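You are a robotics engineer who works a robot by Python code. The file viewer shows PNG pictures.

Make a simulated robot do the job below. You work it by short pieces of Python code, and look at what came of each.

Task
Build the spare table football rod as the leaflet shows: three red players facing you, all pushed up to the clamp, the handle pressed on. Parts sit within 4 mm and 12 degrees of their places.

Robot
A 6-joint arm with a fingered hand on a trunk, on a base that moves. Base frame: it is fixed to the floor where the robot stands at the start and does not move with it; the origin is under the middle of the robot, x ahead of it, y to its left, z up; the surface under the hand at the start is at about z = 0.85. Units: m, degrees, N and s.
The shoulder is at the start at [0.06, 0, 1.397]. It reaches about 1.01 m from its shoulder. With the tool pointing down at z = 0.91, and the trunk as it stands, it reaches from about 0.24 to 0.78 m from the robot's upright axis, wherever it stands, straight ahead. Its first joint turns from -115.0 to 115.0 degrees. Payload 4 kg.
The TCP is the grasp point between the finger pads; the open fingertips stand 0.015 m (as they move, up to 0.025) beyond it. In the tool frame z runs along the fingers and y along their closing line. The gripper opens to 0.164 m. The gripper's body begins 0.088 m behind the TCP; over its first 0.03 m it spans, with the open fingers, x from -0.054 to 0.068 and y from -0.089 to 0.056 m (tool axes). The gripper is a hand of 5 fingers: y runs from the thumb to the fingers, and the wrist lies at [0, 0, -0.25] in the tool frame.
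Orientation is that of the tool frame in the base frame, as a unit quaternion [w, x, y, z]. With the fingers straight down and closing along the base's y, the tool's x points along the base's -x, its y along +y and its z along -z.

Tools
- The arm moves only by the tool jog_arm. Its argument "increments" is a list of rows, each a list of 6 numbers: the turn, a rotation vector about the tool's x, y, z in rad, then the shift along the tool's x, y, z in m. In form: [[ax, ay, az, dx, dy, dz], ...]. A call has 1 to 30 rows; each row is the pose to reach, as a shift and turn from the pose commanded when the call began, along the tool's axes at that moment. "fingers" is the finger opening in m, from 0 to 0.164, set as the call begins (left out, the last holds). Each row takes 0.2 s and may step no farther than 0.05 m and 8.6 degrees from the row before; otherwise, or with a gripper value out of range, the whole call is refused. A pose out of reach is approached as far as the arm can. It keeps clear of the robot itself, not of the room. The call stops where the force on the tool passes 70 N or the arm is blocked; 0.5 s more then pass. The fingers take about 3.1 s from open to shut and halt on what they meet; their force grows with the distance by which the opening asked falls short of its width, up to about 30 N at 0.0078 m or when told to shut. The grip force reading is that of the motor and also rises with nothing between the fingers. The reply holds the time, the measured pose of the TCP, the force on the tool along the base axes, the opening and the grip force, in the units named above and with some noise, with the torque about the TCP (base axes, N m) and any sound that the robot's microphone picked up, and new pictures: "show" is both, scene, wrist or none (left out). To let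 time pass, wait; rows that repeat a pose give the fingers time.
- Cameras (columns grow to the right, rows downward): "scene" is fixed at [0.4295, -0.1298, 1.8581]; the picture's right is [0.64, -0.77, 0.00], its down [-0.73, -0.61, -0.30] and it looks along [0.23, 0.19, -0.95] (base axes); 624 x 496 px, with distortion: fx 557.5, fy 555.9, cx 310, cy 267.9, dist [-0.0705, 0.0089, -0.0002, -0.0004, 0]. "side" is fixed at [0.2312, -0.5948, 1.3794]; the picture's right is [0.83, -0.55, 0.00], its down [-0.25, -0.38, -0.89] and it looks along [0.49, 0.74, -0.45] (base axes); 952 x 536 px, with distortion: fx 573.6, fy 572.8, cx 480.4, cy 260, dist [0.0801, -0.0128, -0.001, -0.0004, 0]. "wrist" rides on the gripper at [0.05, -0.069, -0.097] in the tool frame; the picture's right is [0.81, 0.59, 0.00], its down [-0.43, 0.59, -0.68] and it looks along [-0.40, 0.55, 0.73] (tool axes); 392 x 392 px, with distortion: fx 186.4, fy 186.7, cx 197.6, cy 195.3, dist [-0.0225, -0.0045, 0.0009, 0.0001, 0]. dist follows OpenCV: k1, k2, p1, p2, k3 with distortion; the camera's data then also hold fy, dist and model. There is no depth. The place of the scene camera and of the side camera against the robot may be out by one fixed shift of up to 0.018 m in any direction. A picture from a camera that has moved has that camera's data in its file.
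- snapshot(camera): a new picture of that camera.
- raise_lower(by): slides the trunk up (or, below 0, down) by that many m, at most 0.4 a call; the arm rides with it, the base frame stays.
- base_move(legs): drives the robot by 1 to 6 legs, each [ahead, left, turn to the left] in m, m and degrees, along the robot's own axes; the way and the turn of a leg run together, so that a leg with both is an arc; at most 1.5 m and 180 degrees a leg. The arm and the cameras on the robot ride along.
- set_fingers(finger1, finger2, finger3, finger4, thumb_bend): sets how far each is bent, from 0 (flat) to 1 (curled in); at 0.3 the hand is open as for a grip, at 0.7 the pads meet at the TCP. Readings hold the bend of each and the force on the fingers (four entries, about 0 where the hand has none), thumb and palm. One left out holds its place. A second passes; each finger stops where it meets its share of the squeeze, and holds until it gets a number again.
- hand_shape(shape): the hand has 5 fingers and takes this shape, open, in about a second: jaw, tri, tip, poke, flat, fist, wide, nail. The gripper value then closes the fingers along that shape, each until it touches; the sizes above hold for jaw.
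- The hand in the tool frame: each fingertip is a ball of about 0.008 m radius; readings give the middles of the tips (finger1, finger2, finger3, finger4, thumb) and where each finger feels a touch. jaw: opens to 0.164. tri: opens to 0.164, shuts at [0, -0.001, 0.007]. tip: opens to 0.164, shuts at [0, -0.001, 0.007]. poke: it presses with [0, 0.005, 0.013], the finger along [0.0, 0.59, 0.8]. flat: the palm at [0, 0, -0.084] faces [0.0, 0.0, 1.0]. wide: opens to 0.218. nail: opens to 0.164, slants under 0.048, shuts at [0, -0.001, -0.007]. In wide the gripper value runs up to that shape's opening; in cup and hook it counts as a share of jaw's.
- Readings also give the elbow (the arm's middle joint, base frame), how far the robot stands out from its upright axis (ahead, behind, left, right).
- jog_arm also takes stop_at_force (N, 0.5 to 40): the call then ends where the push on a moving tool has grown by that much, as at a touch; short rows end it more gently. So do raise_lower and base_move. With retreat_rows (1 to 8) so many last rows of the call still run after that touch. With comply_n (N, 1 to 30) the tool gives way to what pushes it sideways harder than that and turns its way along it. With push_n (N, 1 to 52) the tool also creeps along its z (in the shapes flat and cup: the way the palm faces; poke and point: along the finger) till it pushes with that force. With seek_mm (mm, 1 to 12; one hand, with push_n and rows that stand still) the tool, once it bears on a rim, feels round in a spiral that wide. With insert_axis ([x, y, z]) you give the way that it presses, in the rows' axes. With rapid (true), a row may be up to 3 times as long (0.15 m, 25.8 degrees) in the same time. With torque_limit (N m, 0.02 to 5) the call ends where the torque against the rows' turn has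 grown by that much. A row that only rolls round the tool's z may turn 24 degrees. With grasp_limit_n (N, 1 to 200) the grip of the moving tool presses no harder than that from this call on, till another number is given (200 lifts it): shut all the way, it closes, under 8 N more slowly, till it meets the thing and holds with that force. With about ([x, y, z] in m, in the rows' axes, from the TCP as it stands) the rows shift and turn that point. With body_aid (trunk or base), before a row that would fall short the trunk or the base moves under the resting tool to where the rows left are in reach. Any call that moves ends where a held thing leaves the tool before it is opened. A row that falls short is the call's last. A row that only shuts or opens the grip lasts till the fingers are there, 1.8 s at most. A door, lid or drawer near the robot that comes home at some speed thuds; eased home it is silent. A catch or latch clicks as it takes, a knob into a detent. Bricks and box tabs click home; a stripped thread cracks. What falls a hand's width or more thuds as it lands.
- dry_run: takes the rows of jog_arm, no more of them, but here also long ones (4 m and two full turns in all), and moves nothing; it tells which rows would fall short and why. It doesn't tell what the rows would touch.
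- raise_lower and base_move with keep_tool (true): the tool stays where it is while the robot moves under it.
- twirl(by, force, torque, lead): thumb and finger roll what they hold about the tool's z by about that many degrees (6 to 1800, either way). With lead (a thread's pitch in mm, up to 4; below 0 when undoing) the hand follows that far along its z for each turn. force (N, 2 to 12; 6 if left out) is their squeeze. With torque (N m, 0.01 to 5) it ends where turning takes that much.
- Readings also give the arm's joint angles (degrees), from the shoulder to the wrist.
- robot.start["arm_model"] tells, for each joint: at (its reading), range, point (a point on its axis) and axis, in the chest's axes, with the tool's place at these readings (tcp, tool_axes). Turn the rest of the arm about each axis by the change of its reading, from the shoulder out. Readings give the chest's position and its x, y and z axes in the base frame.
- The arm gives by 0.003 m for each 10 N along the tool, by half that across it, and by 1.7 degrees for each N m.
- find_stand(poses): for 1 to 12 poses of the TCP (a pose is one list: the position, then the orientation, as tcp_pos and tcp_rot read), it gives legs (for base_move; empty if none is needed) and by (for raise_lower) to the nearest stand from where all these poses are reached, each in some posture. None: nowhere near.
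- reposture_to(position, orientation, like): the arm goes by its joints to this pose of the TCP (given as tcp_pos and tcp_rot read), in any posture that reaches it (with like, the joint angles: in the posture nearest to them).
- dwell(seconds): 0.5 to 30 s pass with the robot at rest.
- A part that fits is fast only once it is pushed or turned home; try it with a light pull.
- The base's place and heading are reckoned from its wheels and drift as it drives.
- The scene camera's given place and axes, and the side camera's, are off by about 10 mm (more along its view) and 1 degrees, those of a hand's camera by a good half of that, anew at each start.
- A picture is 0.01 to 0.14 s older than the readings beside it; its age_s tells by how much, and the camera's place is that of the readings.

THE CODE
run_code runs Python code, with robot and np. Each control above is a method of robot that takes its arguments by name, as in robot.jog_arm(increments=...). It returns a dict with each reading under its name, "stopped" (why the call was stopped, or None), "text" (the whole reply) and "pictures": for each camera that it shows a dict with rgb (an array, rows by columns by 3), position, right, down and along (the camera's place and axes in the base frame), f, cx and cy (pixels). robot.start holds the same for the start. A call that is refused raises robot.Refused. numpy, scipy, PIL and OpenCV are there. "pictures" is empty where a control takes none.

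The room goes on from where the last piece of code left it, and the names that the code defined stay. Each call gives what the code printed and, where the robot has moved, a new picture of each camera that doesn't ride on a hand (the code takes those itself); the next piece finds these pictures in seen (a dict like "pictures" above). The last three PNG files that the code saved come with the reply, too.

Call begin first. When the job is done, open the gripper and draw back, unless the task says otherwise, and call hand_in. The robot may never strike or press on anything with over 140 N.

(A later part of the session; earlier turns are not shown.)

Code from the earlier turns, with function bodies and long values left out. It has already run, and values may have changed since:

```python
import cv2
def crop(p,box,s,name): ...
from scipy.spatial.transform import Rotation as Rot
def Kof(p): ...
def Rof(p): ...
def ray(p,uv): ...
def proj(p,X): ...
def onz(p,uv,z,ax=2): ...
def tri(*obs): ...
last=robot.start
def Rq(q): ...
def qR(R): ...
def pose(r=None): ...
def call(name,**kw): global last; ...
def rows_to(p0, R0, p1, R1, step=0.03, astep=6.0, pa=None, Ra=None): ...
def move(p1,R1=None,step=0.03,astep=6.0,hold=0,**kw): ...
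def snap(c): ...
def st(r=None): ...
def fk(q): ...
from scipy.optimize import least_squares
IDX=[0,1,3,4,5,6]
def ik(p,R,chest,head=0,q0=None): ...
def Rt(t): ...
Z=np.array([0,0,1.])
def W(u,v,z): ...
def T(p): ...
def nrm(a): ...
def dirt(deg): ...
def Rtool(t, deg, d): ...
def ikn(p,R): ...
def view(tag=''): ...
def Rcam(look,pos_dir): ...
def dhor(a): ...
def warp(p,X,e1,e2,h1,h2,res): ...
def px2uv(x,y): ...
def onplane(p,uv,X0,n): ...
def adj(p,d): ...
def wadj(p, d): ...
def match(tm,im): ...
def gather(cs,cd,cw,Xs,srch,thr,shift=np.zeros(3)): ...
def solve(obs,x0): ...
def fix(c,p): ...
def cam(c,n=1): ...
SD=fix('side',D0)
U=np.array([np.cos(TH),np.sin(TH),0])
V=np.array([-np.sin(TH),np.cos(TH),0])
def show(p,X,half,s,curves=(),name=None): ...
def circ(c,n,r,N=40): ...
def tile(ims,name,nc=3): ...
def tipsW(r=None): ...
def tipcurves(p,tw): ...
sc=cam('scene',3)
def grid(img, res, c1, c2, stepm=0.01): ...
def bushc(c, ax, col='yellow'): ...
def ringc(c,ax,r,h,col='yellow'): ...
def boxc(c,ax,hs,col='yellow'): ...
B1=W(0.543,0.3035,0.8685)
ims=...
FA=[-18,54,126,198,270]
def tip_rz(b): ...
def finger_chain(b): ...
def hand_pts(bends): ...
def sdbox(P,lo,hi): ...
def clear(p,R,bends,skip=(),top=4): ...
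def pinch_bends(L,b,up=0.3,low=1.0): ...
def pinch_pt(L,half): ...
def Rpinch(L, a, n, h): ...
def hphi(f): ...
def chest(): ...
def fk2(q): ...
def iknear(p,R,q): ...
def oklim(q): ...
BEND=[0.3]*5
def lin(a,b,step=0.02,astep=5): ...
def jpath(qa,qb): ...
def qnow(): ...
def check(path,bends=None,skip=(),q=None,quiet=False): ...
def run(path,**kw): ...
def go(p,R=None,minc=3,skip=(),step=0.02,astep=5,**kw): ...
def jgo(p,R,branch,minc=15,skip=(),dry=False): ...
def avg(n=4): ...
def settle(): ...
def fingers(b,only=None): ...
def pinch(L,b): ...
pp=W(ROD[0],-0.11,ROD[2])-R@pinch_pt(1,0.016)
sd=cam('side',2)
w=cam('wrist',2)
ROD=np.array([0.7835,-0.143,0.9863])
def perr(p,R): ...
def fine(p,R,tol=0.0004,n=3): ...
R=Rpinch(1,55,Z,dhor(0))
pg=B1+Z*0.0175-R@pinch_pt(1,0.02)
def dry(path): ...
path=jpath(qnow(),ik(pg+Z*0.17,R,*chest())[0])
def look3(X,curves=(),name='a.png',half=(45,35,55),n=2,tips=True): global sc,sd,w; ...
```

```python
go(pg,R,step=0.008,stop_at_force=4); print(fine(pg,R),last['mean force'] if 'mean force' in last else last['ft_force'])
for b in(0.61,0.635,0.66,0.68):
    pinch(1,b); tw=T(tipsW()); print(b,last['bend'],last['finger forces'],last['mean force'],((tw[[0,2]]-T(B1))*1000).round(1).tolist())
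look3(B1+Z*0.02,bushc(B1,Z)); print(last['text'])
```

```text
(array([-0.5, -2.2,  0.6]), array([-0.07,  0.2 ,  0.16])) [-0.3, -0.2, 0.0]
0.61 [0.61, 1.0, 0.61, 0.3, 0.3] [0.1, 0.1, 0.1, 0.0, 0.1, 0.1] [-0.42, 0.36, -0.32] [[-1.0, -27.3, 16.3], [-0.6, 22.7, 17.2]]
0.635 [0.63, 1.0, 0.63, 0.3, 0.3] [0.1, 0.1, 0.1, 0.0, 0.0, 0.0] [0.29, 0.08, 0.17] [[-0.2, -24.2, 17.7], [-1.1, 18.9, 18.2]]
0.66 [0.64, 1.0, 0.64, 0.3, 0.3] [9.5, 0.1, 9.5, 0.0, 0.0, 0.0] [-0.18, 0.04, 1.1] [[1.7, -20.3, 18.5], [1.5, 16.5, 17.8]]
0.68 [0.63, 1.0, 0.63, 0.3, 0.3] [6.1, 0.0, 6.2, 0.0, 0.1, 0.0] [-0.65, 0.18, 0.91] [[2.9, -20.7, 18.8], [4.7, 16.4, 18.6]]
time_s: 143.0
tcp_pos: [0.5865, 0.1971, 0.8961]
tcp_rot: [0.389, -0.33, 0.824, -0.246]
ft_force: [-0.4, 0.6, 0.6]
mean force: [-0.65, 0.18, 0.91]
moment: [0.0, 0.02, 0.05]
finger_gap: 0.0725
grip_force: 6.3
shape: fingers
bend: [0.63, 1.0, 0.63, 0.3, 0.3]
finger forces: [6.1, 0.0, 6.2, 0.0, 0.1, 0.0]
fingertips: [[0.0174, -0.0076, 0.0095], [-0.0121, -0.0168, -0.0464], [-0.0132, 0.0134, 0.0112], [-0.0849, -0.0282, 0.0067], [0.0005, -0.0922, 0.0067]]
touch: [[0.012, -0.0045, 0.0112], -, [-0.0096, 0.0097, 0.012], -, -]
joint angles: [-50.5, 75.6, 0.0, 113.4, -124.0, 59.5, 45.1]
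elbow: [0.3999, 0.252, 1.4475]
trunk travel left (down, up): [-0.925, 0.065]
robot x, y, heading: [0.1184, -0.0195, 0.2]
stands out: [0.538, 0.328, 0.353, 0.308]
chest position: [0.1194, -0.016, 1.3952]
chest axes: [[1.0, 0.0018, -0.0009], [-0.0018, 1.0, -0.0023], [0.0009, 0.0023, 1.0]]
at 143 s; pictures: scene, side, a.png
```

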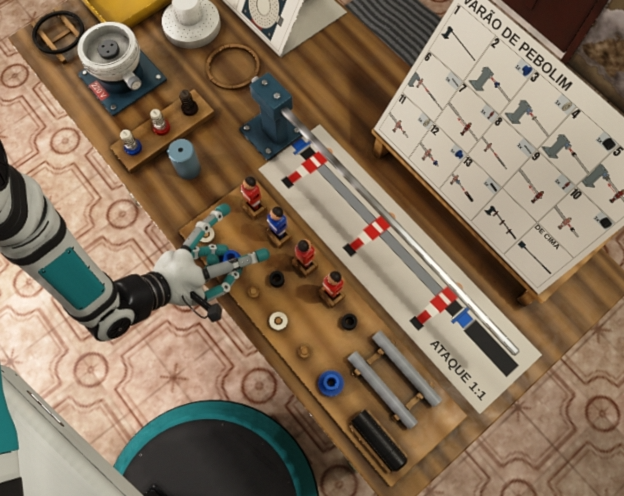

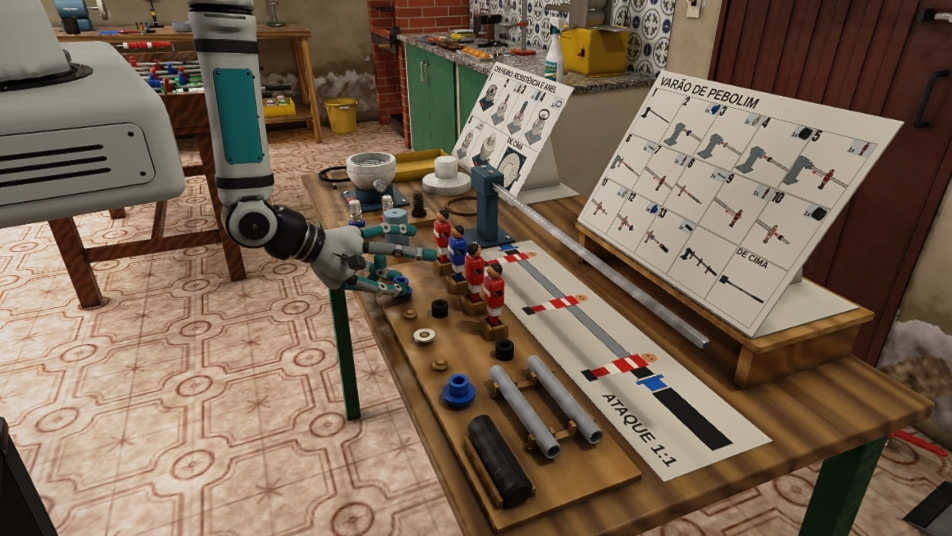

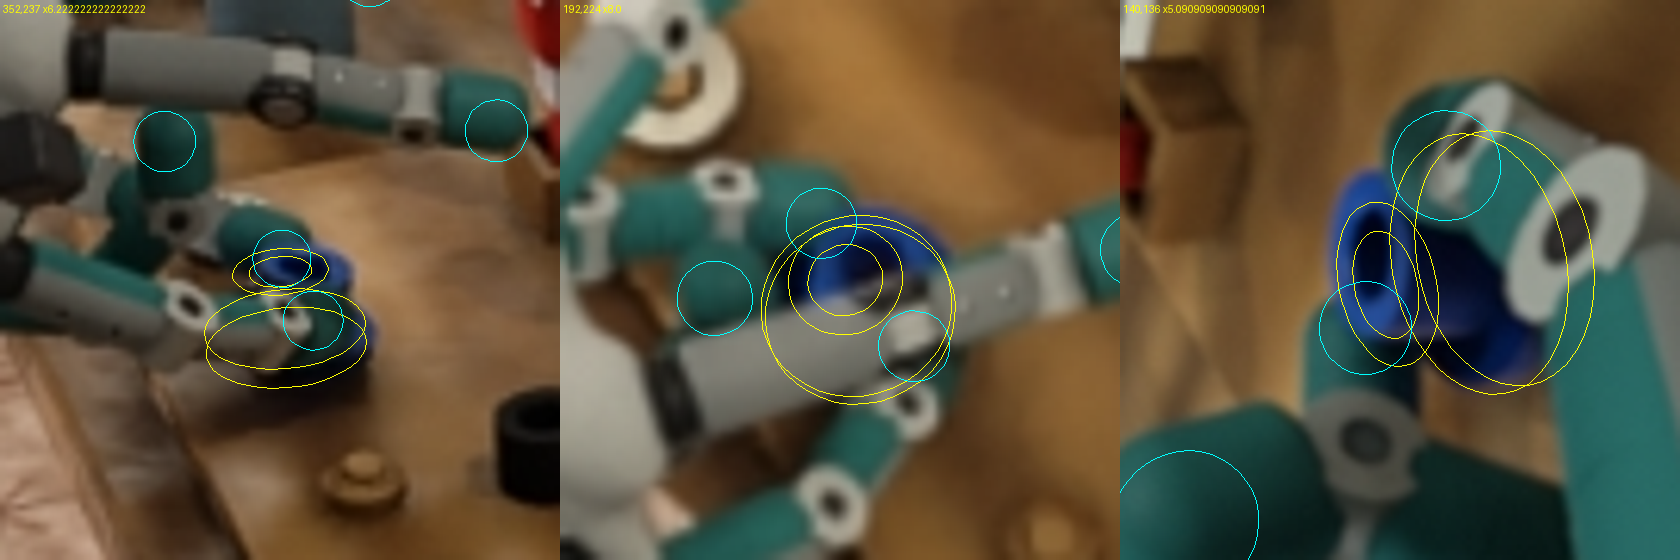

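```python
p0,R0=pose()
go(p0+Z*0.012,R,step=0.003); call('dwell',seconds=0.5); print(last['finger forces'],last['mean force'],last['touch'])
go(p0+Z*0.04,R,step=0.007); call('dwell',seconds=0.5); print(last['finger forces'],last['mean force'],last['touch'],last['fingertips'])
look3(B1+Z*0.06,[],tips=False)
```

```text
[5.9, 0.0, 5.7, 0.0, 0.0, 0.0] [-0.08, 0.0, -0.08] [[0.0117, -0.0045, 0.0111], None, [-0.0087, 0.0103, 0.0128], None, None]
[5.9, 0.1, 5.7, 0.0, 0.0, 0.1] [0.38, -0.09, -0.38] [[0.0119, -0.0051, 0.0107], None, [-0.0091, 0.0103, 0.0124], None, None] [[0.0174, -0.0063, 0.009], [-0.0121, -0.0168, -0.0464], [-0.0131, 0.014, 0.011], [-0.0849, -0.0282, 0.0067], [0.0005, -0.0922, 0.0067]]
at 147 s; pictures: scene, side, a.png
```

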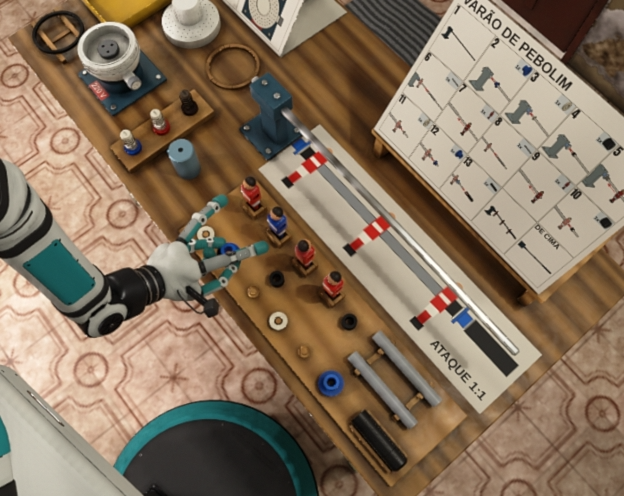

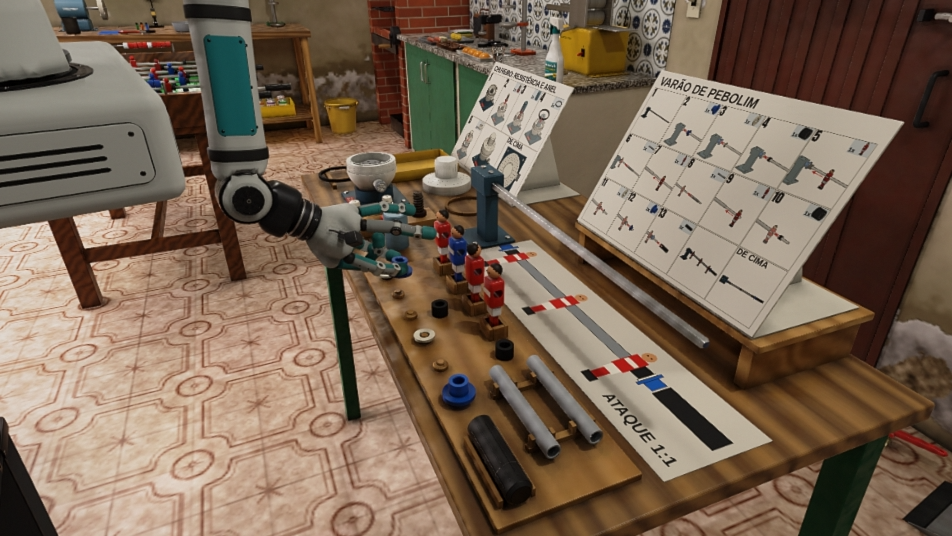

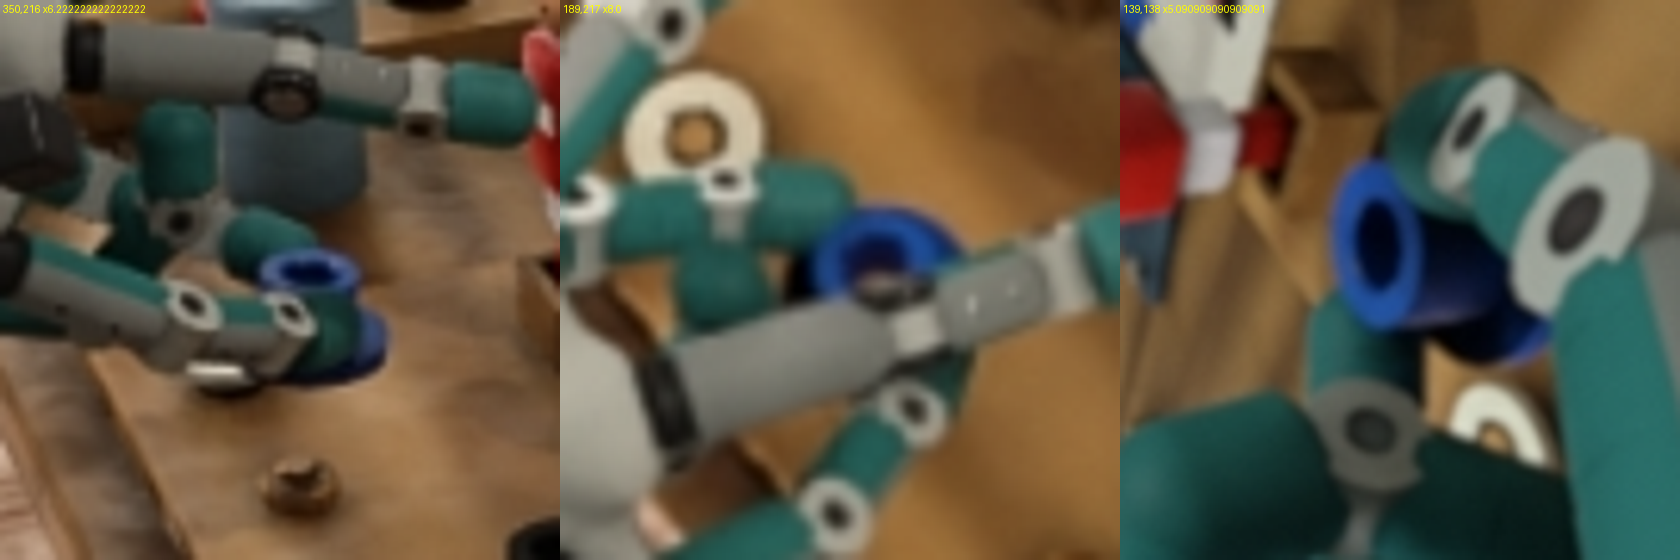

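```python
OBSV=[(pose(),c) for c in(sd,sc,w)]
# first guess in the tool frame
tc=np.mean([t for t in last['touch'] if t],0); a_=np.radians(62); nT=-np.cos(a_)*np.array([0,0,1.])-np.sin(a_)*dirt(FA[1]); cT=tc-nT*0.017
go(p0+Z*0.19,R,step=0.015)
def Rpart(nT,n,h):
    # tool orientation that puts the part's axis nT along n, the hand pointing along h
    hz=nrm(np.array([0,0,1.])-nT*nT[2]); h=nrm(h-n*(h@n))
    return np.array([n,h,np.cross(n,h)]).T@np.array([nT,hz,np.cross(nT,hz)])
Rb=Rpart(nT,V,hphi(30)); pb=W(*ROD)-V*0.03-Rb@(cT+nT*0.024)
jgo(pb+Z*0.12,Rb,0); print(last['finger forces'])
go(pb,Rb,step=0.012); print(fine(pb,Rb),last['finger forces'],last['touch'])
def part(cT,nT,ps=None): p,R=ps or pose(); return p+R@cT,R@nT
look3(part(cT,nT)[0]+V*0.02,bushc(*part(cT,nT)),tips=False)
```

```text
STOPPED jog_arm stopped in row 10: the held thing left the tool; the commanded pose is now the measured one
26 rows; end [  19.   41.  109.  -98.   24. -143.] maxjump 7 bad [] [('rod', (36, 'f4.2', 18)), ('pC', (53, 'f3.1', 7)), ('pD', (55, 'f3.1', 10)), ('pBlue', (61, 'f3.1', 5))]
J [18.6, 40.9, 0.0, 109.5, -97.9, 24.2, -143.0]
[0.1, 0.1, 0.0, 0.0, 0.0, 0.0]
Traceback (most recent call last):
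  File "code23", line 12, in <module>
    go(pb,Rb,step=0.012); print(fine(pb,Rb),last['finger forces'],last['touch'])
                                                                  ~~~~^^^^^^^^^
KeyError: 'touch'
at 161 s; pictures: scene, side
```

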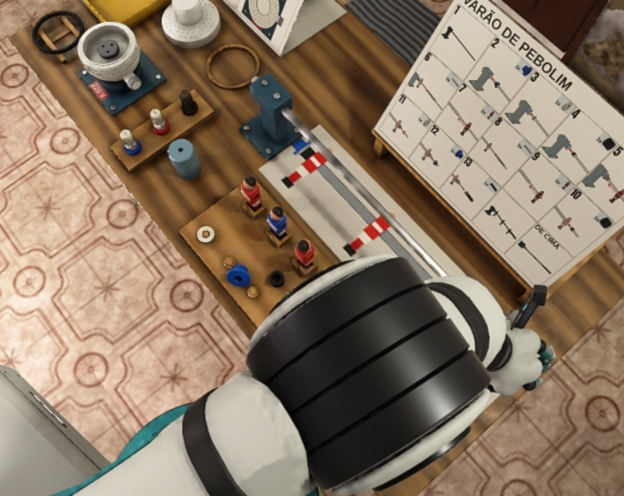

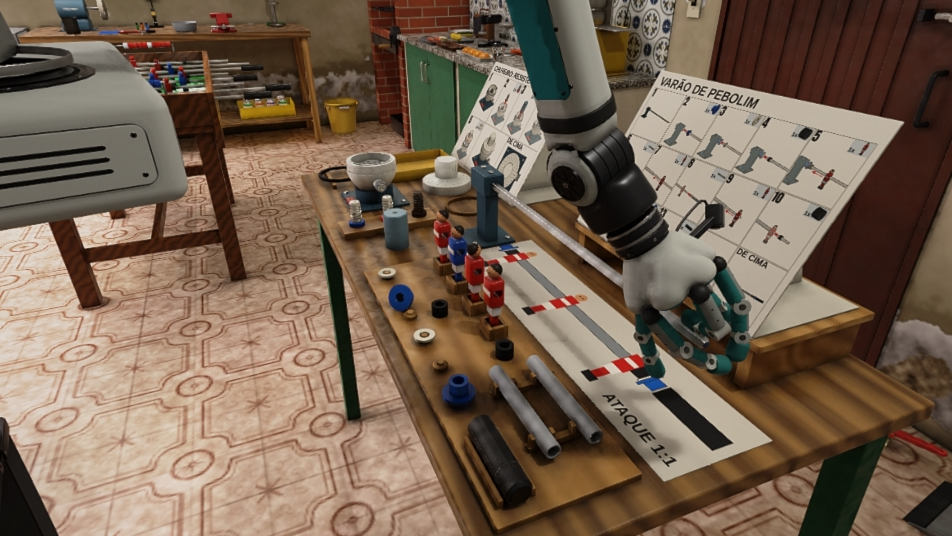

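```python
class Stop(Exception): pass
def run(path,ok=False,**kw):
    for k in range(0,len(path),28):
        p0,R0=pose(); rows=[[float(x) for x in np.r_[Rot.from_matrix(R0.T@R).as_rotvec(),R0.T@(p-p0)]] for p,R in path[k:k+28]]
        r=call('jog_arm',increments=rows,**kw)
        if r['stopped']:
            if not ok: raise Stop(r['stopped'])
            break
    return r
print(last['bend'],last['fingertips'])
pinch(1,0.5)
go(pose()[0]+Z*0.13)
fingers([0.3]*5)
Rv=Rtool(W(-0.3,0,-1),-54,-U)
jgo(W(0.56,0.26,1.09),Rv,0)
go(W(0.53,0.26,0.99),Rv)
call('dwell',seconds=1)
Xb=tri((cam('scene'),(238,276)),(cam('side'),(401,298)))[0]; print(T(Xb))
look3(Xb,[],tips=False,half=(40,30,50))
```

```text
[0.7, 1.0, 0.7, 0.3, 0.3] [[0.0081, -0.0019, 0.0061], [-0.0121, -0.0168, -0.0464], [-0.0052, 0.0054, 0.0052], [-0.0849, -0.0282, 0.0067], [0.0005, -0.0922, 0.0067]]
30 rows; end [-18.  40. 106.  10.  49. -15.] maxjump 4 bad [] [('rod', (63, 'f4.2', 1)), ('pC', (66, 'f3.2', 26)), ('pBlue', (67, 'f3.2', 29)), ('pD', (72, 'f2.2', 18))]
J [-18.0, 39.5, 0.0, 106.5, 10.8, 49.1, -15.4]
[0.5395 0.2697 0.8765]
at 179 s; pictures: scene, side, a.png
```

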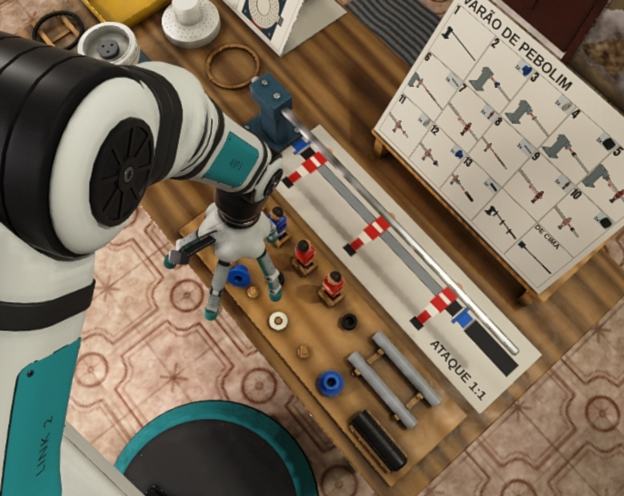

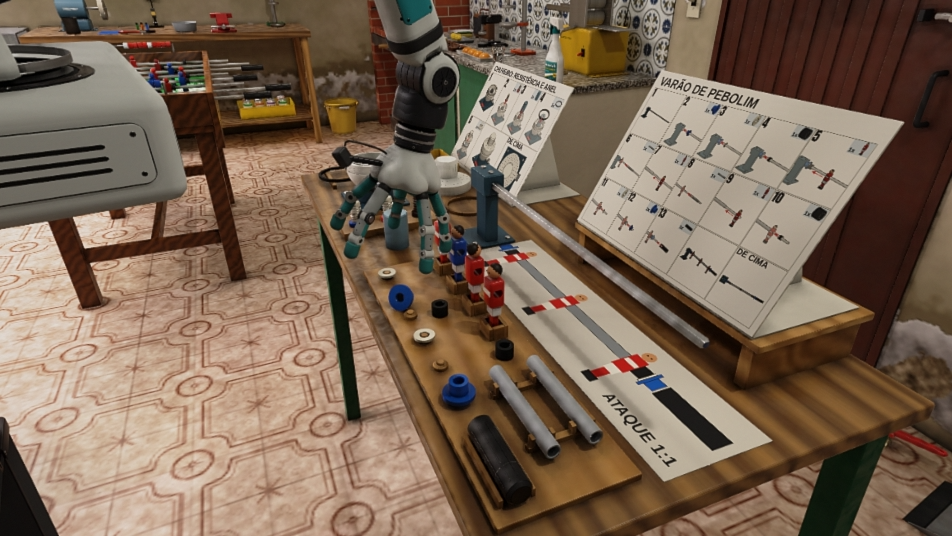

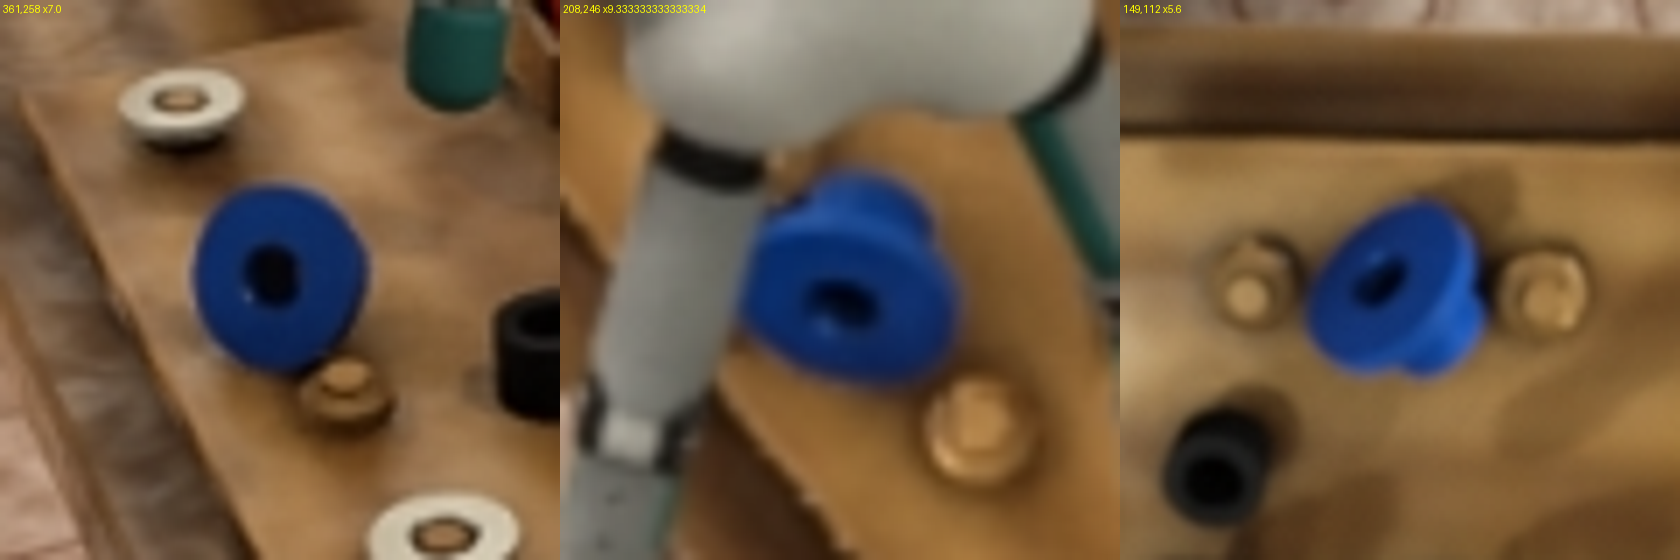

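```python
def sil(c,segs,box,ss=4):
    x0,y0,x1,y1=box; m=np.zeros(((y1-y0)*ss,(x1-x0)*ss),np.uint8)
    for P_ in segs:
        q=((proj(c,P_)-[x0,y0]+0.5)*ss-0.5)*16; cv2.fillConvexPoly(m,cv2.convexHull(q.round().astype(np.int32)),255,cv2.LINE_AA,4)
    return cv2.GaussianBlur(cv2.resize(m.astype(np.float32)/255,(x1-x0,y1-y0),interpolation=cv2.INTER_AREA),(0,0),0.8)
def cyl(c,n,r,a,b): return np.vstack([circ(c+n*a,n,r,32),circ(c+n*b,n,r,32)])
def bushsegs(c,n): return [cyl(c,n,.022,0,.006),cyl(c,n,.013,0,.024)]
def bluemask(im):
    f=im.astype(float)+8; s=(f[...,2]-f[...,0])/(f[...,2]+f[...,0]); g=(f[...,2]-f[...,1])/(f[...,2]+f[...,1])
    return np.clip((g+0.05)/0.2,0,1)*(s>-0.1)
def fitsil(cams,segf,maskf,c0,n0,half=32,care=None):
    a=nrm(np.cross(n0,[.3,.2,.9]));b=np.cross(n0,a); D=[]
    for c in cams:
        q=proj(c,c0)[0].round().astype(int); box=(q[0]-half,q[1]-half,q[0]+half,q[1]+half); im=c['rgb'][box[1]:box[3],box[0]:box[2]]
        D.append((c,box,maskf(im),1 if care is None else care(im)))
    def un(x): return c0+x[:3]*0.001,nrm(n0+(a*x[3]+b*x[4])*0.03)
    def f(x): return np.concatenate([((sil(c,segf(*un(x)),box)-m)*k).ravel() for c,box,m,k in D])
    def J(x): return np.array([(f(x+e*0.3)-f(x-e*0.3))/0.6 for e in np.eye(5)]).T
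    s=least_squares(f,np.zeros(5),jac=J,max_nfev=30); return un(s.x)
n0=nrm(W(0.68,0.58,-0.45)); cb,nb=fitsil([sd,w],bushsegs,bluemask,W(0.537,0.263,0.881),n0)
print(T(cb),T(nb))
pegs=[W(0.543,v,0.86) for v in(0.3035,0.2312)]
cur=bushc(cb,nb)+sum([[(circ(p+Z*.0085,Z,.0105),'red'),(circ(p+Z*.0125,Z,.0055),'red'),(circ(p,Z,.0105),'red')] for p in pegs],[])
tile([show(c,cb,h,280/h,cur) for c,h in zip((sd,sc,w),(30,25,42))],'a.png')
```

```text
[0.5366 0.2661 0.8818] [ 0.693   0.5478 -0.4687]
at 179 s; pictures: a.png
```

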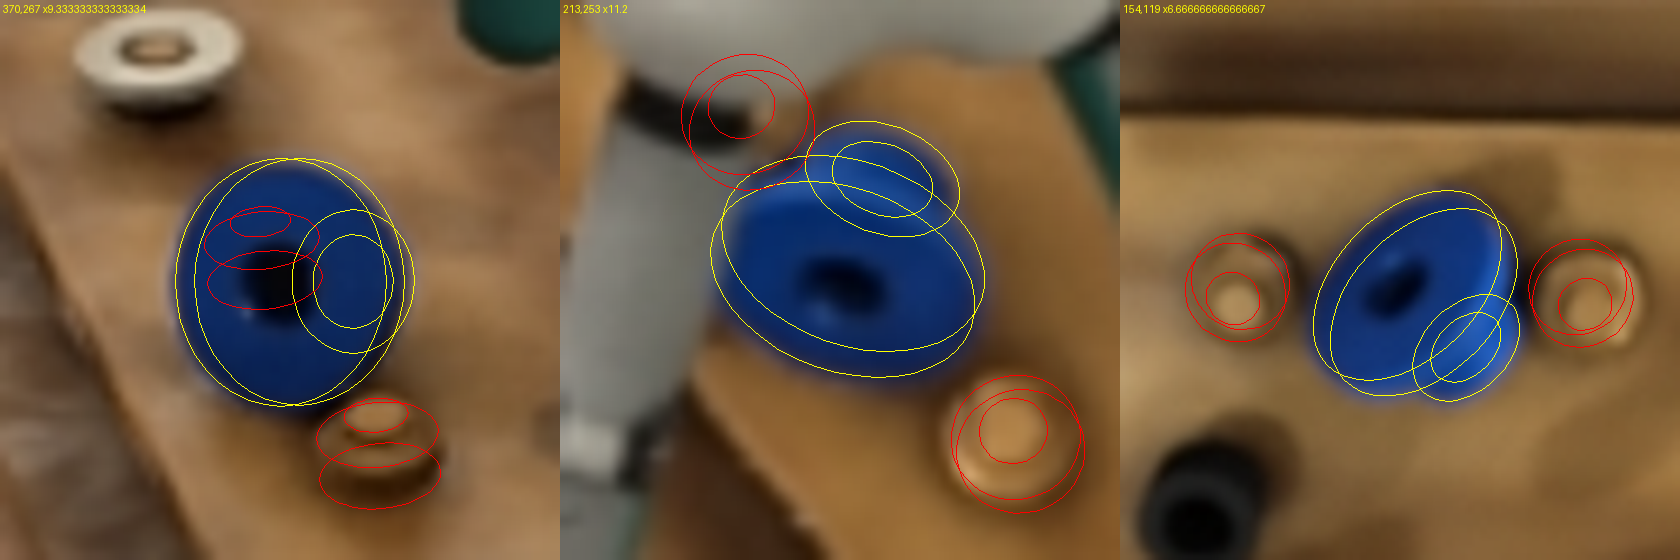

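```python
hb=nrm(nb*[1,1,0]); Bp=cb+hb*0.0155; Bp[2]=0.860
go(pose()[0]+Z*0.06)
fingers([0.45,0.652,0.652,0.45,0.45]); print(last['fingertips'])
Rtip=Rtool(-Z+hb*0.25,90,-hb); mid=np.array([0,0.0145,0.0068])
def ballpath(th): a=np.radians(-22.3+th); return Bp+0.0416*(np.sin(a)*hb+np.cos(a)*Z)
ps=ballpath(0)-hb*0.007-Rtip@mid
print(ikn(ps,Rtip),last['joint angles'],clear(ps,Rtip,BEND),clear(ps+hb*0.03,Rtip,BEND))
jgo(ps+Z*0.15,Rtip,0,dry=True)
```

```text
[[0.0562, -0.0185, 0.0065], [0.0107, 0.0159, 0.0057], [-0.0116, 0.015, 0.0061], [-0.0559, -0.0184, 0.0072], [0.0003, -0.0596, 0.0078]]
[array([-24.,  58., 119., 175.,  11.,   1.]), array([ -24.,   58.,  119.,   -5.,  -11., -179.])] [-19.5, 42.4, 0.0, 110.0, 12.6, 42.7, -16.2] [('pC', (25, 'f1.1')), ('tray', (29, 'f2.2')), ('pBlue', (30, 'f5.1')), ('table', (37, 'f2.2'))] [('pC', (7, 'f1.1')), ('pA', (12, 'f5.1')), ('pBlue', (16, 'f1.2')), ('tray', (29, 'f2.2'))]
27 rows; end [-24.  32. 130.  13.   4. 164.] maxjump 7 bad [] [('pBlue', (65, 'f1.2', 18)), ('pC', (73, 'f1.2', 23)), ('pA', (77, 'f1.2', 15)), ('pD', (105, 'f4.1', 0))]
at 183 s; pictures: scene, side
```

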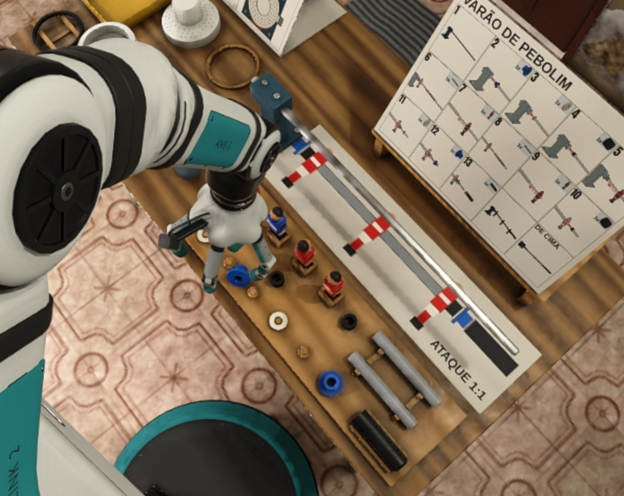

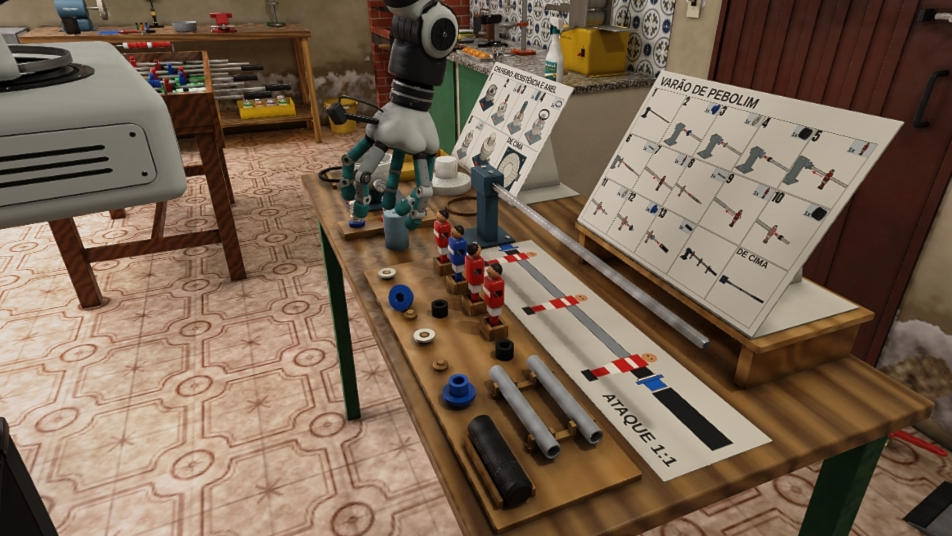

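```python
for i in range(5):
    ang=FA[i]+36; Rtip=Rtool(-Z+hb*0.42,ang,-hb); mid=dirt(ang)*0.0148+[0,0,0.0065]; ps=ballpath(0)-hb*0.007-Rtip@mid
    b=[0.5]*5;b[i]=b[(i+1)%5]=0.652
    print(i,ikn(ps,Rtip),ikn(ps+Z*0.13,Rtip),clear(ps+hb*0.03,Rtip,b))
```

```text
0 [array([-24.,  59., 123., 177.,  25.,  72.]), array([ -24.,   59.,  123.,   -3.,  -25., -108.])] [array([-24.,  35., 135., 173.,  13.,  75.]), array([ -24.,   35.,  135.,   -7.,  -13., -105.])] [('pC', (15, 'f5.1')), ('pBlue', (20, 'f4.1')), ('pA', (25, 'f4.1')), ('tray', (29, 'f1.2'))]
1 [array([-24.,  59., 123., 177.,  25.,  -0.]), array([-24.,  59., 123.,  -3., -25., 180.])] [array([-24.,  35., 135., 173.,  13.,   3.]), array([ -24.,   35.,  135.,   -7.,  -13., -177.])] [('pC', (15, 'f1.1')), ('pBlue', (20, 'f5.1')), ('pA', (25, 'f5.1')), ('tray', (29, 'f2.2'))]
2 [array([-24.,  59., 123., 177.,  25., -72.]), array([-24.,  59., 123.,  -3., -25., 108.])] [array([-24.,  35., 135., 173.,  13., -69.]), array([-24.,  35., 135.,  -7., -13., 111.])] [('pC', (15, 'f2.1')), ('pBlue', (20, 'f1.1')), ('pA', (25, 'f1.1')), ('tray', (29, 'f3.2'))]
3 [array([ -24.,   59.,  123.,  177.,   25., -144.]), array([-24.,  59., 123.,  -3., -25.,  36.])] [array([ -24.,   35.,  135.,  173.,   13., -141.]), array([-24.,  35., 135.,  -7., -13.,  39.])] [('pC', (15, 'f3.1')), ('pBlue', (20, 'f2.1')), ('pA', (25, 'f2.1')), ('tray', (29, 'f4.2'))]
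4 [array([-24.,  59., 123., 177.,  25., 144.]), array([-24.,  59., 123.,  -3., -25., -36.])] [array([-24.,  35., 135., 173.,  13., 147.]), array([-24.,  35., 135.,  -7., -13., -33.])] [('pC', (15, 'f4.1')), ('pBlue', (20, 'f3.1')), ('pA', (25, 'f3.1')), ('tray', (29, 'f1.2'))]
at 183 s; pictures: none, as the robot has not moved
```

```python
i=3; ang=FA[i]+36; Rtip=Rtool(-Z+hb*0.42,ang,-hb); mid=dirt(ang)*0.0148+[0,0,0.0065]; ps=ballpath(0)-hb*0.008-Rtip@mid
b=[0.5]*5;b[3]=b[4]=0.652; fingers(b); print(last['fingertips'])
jgo(ps+Z*0.13,Rtip,1)
go(ps,Rtip,step=0.012,stop_at_force=3); print(fine(ps,Rtip),last['joint angles'])
look3(cb,bushc(cb,nb),half=(40,30,50))
```

```text
[[0.0471, -0.0163, 0.0066], [0.0284, 0.0382, 0.0068], [-0.0289, 0.0396, 0.0075], [-0.0176, -0.0058, 0.0068], [0.0003, -0.0194, 0.0056]]
9 rows; end [-24.  35. 135.  -7. -13.  39.] maxjump 6 bad [] [('pC', (46, 'f3.2', 3)), ('pBlue', (56, 'f3.1', 0)), ('pA', (77, 'f2.1', 3)), ('pD', (82, 'f3.1', 4))]
J [-23.5, 34.7, 0.0, 135.3, -8.6, -12.9, 40.6]
(array([-0.4,  0.3, -0.1]), array([ 0.02, -0.07,  0.05])) [-23.6, 58.6, 0.0, 124.0, -3.8, -25.7, 35.6]
at 196 s; pictures: scene, side, a.png
```

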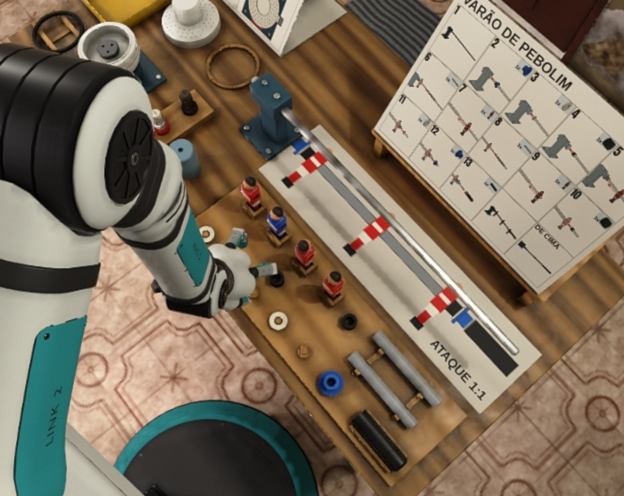

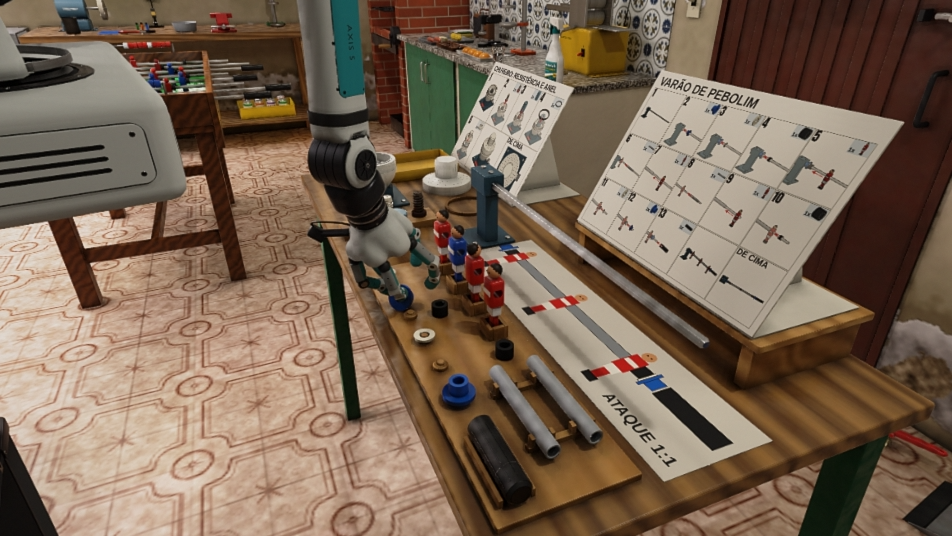

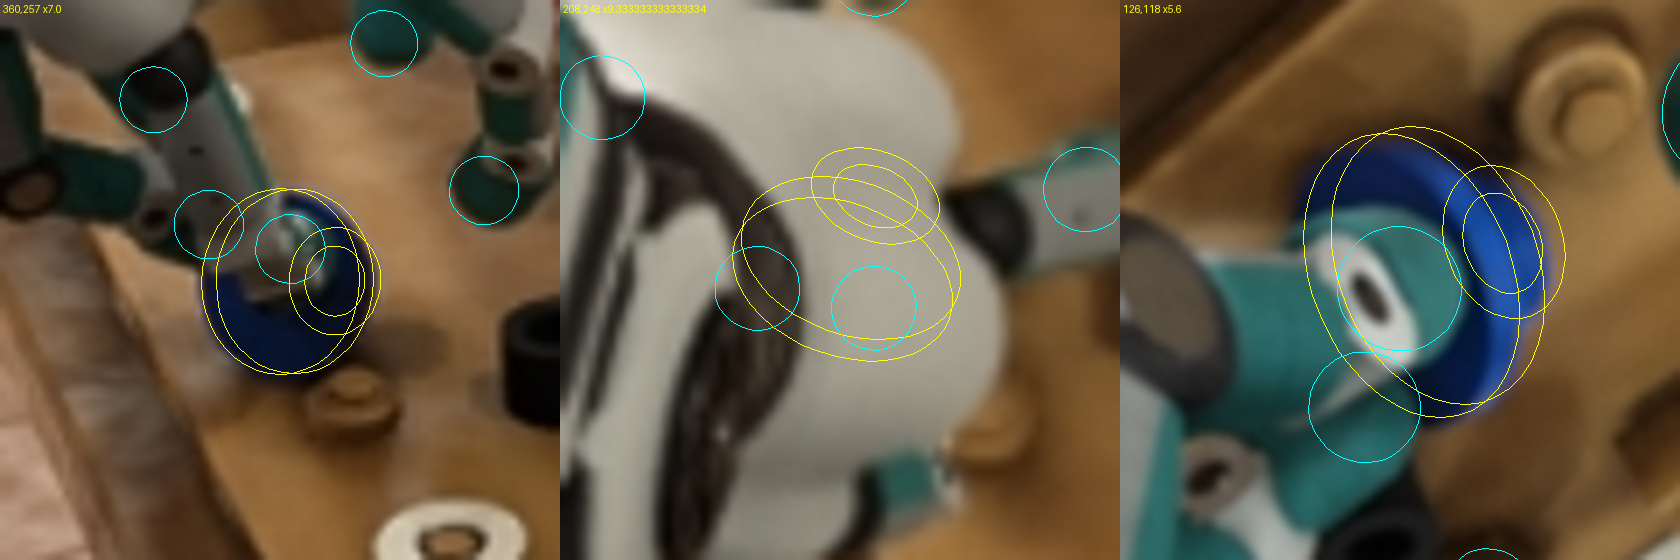

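```python
sq=[]
def snapq(X,h=45): 
    return [show(cam('side'),X,h,200/h),show(cam('wrist'),X,h+15,200/(h+15))]
path=lin(pose(),(ballpath(0)-Rtip@mid,Rtip),0.0015)+[(ballpath(t)-Rtip@mid,Rtip) for t in np.arange(2,17,2)]
run(path); call('dwell',seconds=0.5); print(last['finger forces'],last['mean force']); sq+=snapq(cb+hb*0.01)
run([(ballpath(t)-Rtip@mid,Rtip) for t in np.arange(18,37,2)]); call('dwell',seconds=1); print(last['finger forces'],last['mean force']); sq+=snapq(cb+hb*0.01)
tile(sq,'a.png',4)
```

```text
[0.0, 0.0, 0.1, 0.0, 0.0, 0.0] [0.12, 0.24, 0.49]
[0.1, 0.1, 0.0, 0.1, 0.0, 0.0] [0.01, -0.14, -0.08]
at 203 s; pictures: scene, side, a.png
```

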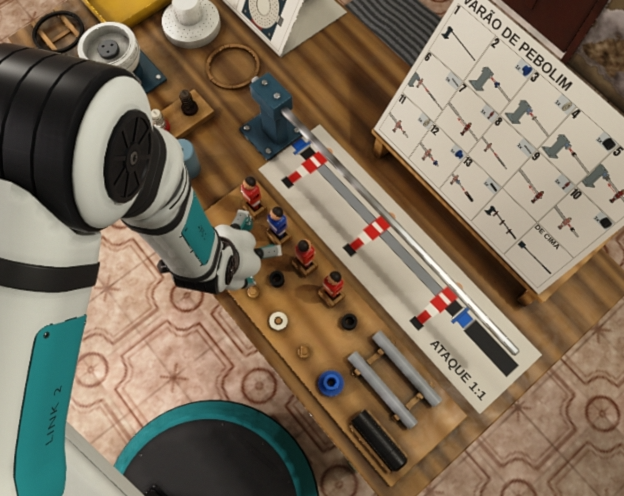

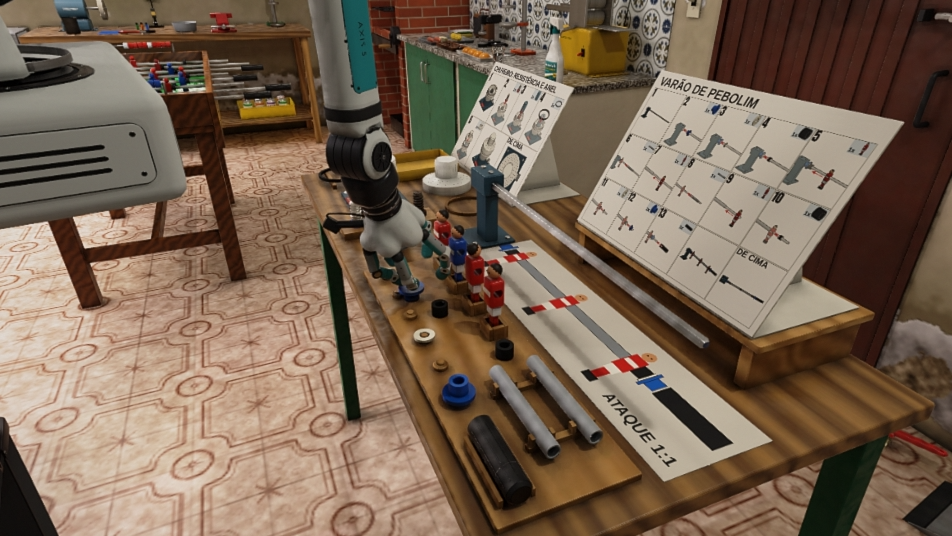

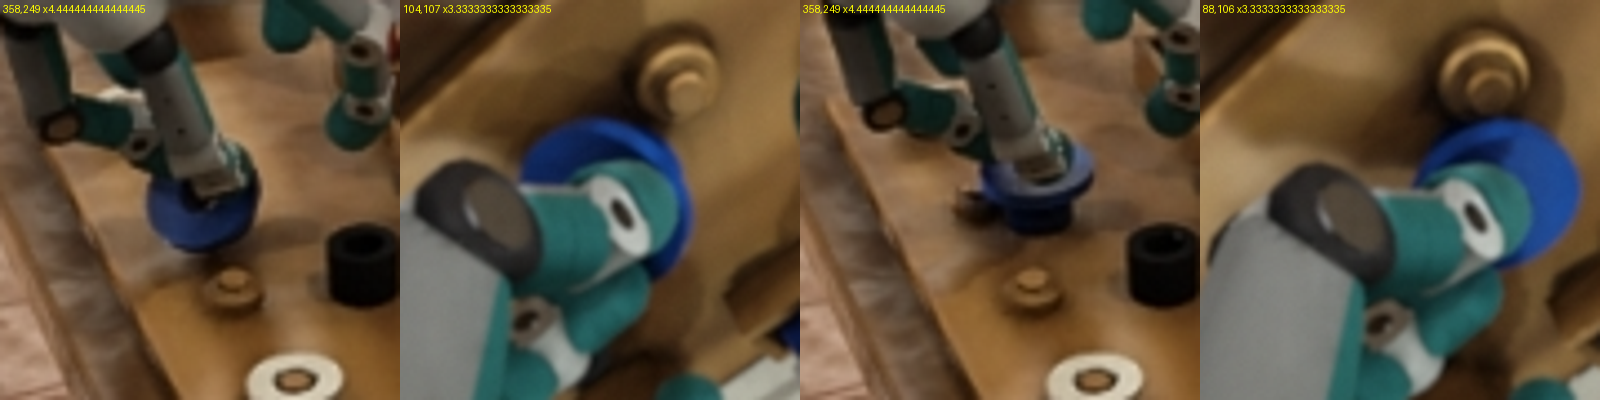

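```python
go(pose()[0]+Z*0.16-hb*0.01,Rtip)
fingers([0.3]*5)
go(W(0.58,0.1,1.15),Rv)
ims=[]
for t,a in[((0,0.3,-1),90),((0,-0.6,-1),90),((-0.3,-0.3,-1),45)]:
    Rl=Rtool(W(*t),-54,dhor(a)); jgo(W(0.58,-0.15,1.2),Rl,0); call('dwell',seconds=0.5); c=cam('wrist')
    fl=[(np.array([W(0.15,v,0)]),'red') for v in(0,-0.7)]+[(circ(W(0.15,-0.7,0),Z,0.31),'red'),(circ(SD['position'],SD['position']-c['position'],0.04),'yellow')]
    fl=[(a,b) for a,b in fl if np.all((a-c['position'])@c['along']>0.3*np.linalg.norm(a-c['position'],axis=1))]
    ims.append(show(c,(196,196),196,1.45,fl))
tile(ims,'a.png')
```

```text
11 rows; end [   0.   29.  114. -176.  -54.  152.] maxjump 63 bad [(6, array([  -6.,   27.,  123., -165.,  -35.,  160.])), (7, array([  -4.,   27.,  120., -168.,  -40.,  158.]))] [('pC', (89, 'f3.2', 0)), ('pBlue', (101, 'f3.2', 0)), ('pD', (103, 'f4.2', 1)), ('pA', (113, 'f2.2', 0))]
Traceback (most recent call last):
  File "code30", line 4, in <module>
    go(W(0.58,0.1,1.15),Rv)
    ~~^^^^^^^^^^^^^^^^^^^^^
  File "code16", line 52, in go
    if not ok or c<minc: check(path,skip=skip); raise Exception('path refused')
                                                ^^^^^^^^^^^^^^^^^^^^^^^^^^^^^^^
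Exception: path refused
at 207 s; pictures: scene, side
```

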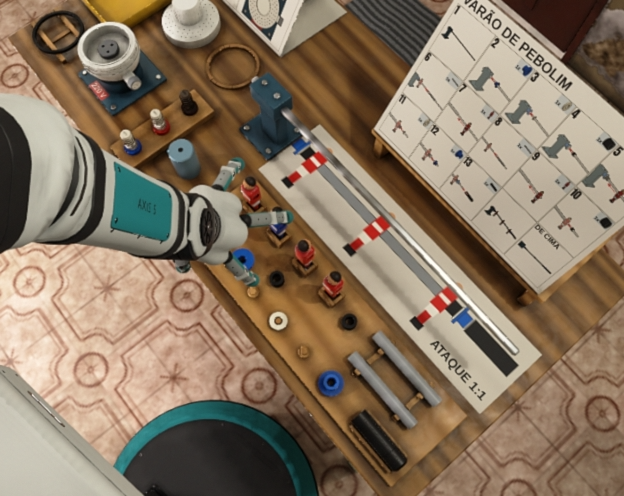

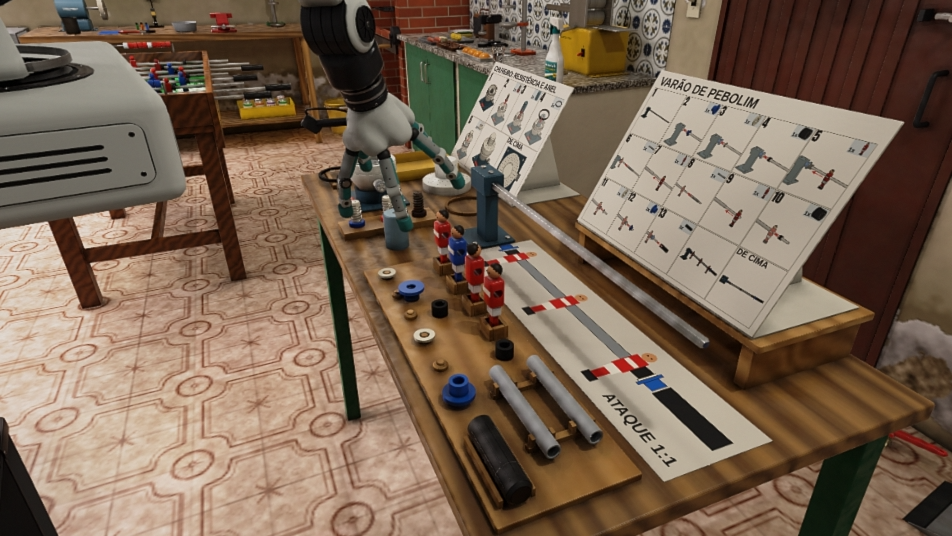

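```python
def jgo(p,R,branch=None,minc=15,skip=(),dry=False):
    q=qnow(); so=ik(p,R,*chest())
    if so is None: raise Exception('out of reach')
    so=[so[branch]] if branch is not None else sorted([s for s in so if oklim(s)],key=lambda s:abs(s-q).sum())
    path=jpath(q,so[0]); worst=min((clear(a,b,BEND,skip)[0][::-1] for a,b in path),key=lambda x:x[0][0])
    print('jgo',len(path),so[0][IDX].round(),worst)
    if dry: return
    if not oklim(so[0]) or worst[0][0]<minc: raise Exception('path refused')
    r=run(path)
    if abs(np.array(last['joint angles'])-so[0]).max()>12: print('J differs',last['joint angles'])
    return r
jgo(W(0.58,0.15,1.17),Rv,0)
ims=[]
for t,a in[((0,0.3,-1),90),((0,-0.6,-1),90),((-0.3,-0.3,-1),110)]:
    Rl=Rtool(W(*t),-54,dhor(a)); jgo(W(0.58,-0.15,1.2),Rl,0); call('dwell',seconds=0.5); c=cam('wrist')
    fl=[(circ(W(0.15,-0.7,0),Z,0.31),'red'),(circ(SD['position'],SD['position']-c['position'],0.04),'yellow')]
    fl=[(a,b) for a,b in fl if np.all((a-c['position'])@c['along']>0.3*np.linalg.norm(a-c['position'],axis=1))]
    ims.append(show(c,(196,196),196,1.45,fl))
tile(ims,'a.png')
```

```text
jgo 10 [ -6.  28. 111.   6.  57. -23.] ((88, 'f3.2'), 'pC')
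jgo 14 [ 41.  21. 117.  18.  52.  11.] ((150, 'f3.2'), 'pD')
jgo 12 [ 15.  17. 128. -48.  43.  88.] ((210, 'f1.2'), 'rod')
jgo 8 [ 22.  24. 114. -23.  58.  36.] ((199, 'f2.2'), 'rod')
at 220 s; pictures: scene, side, a.png
```

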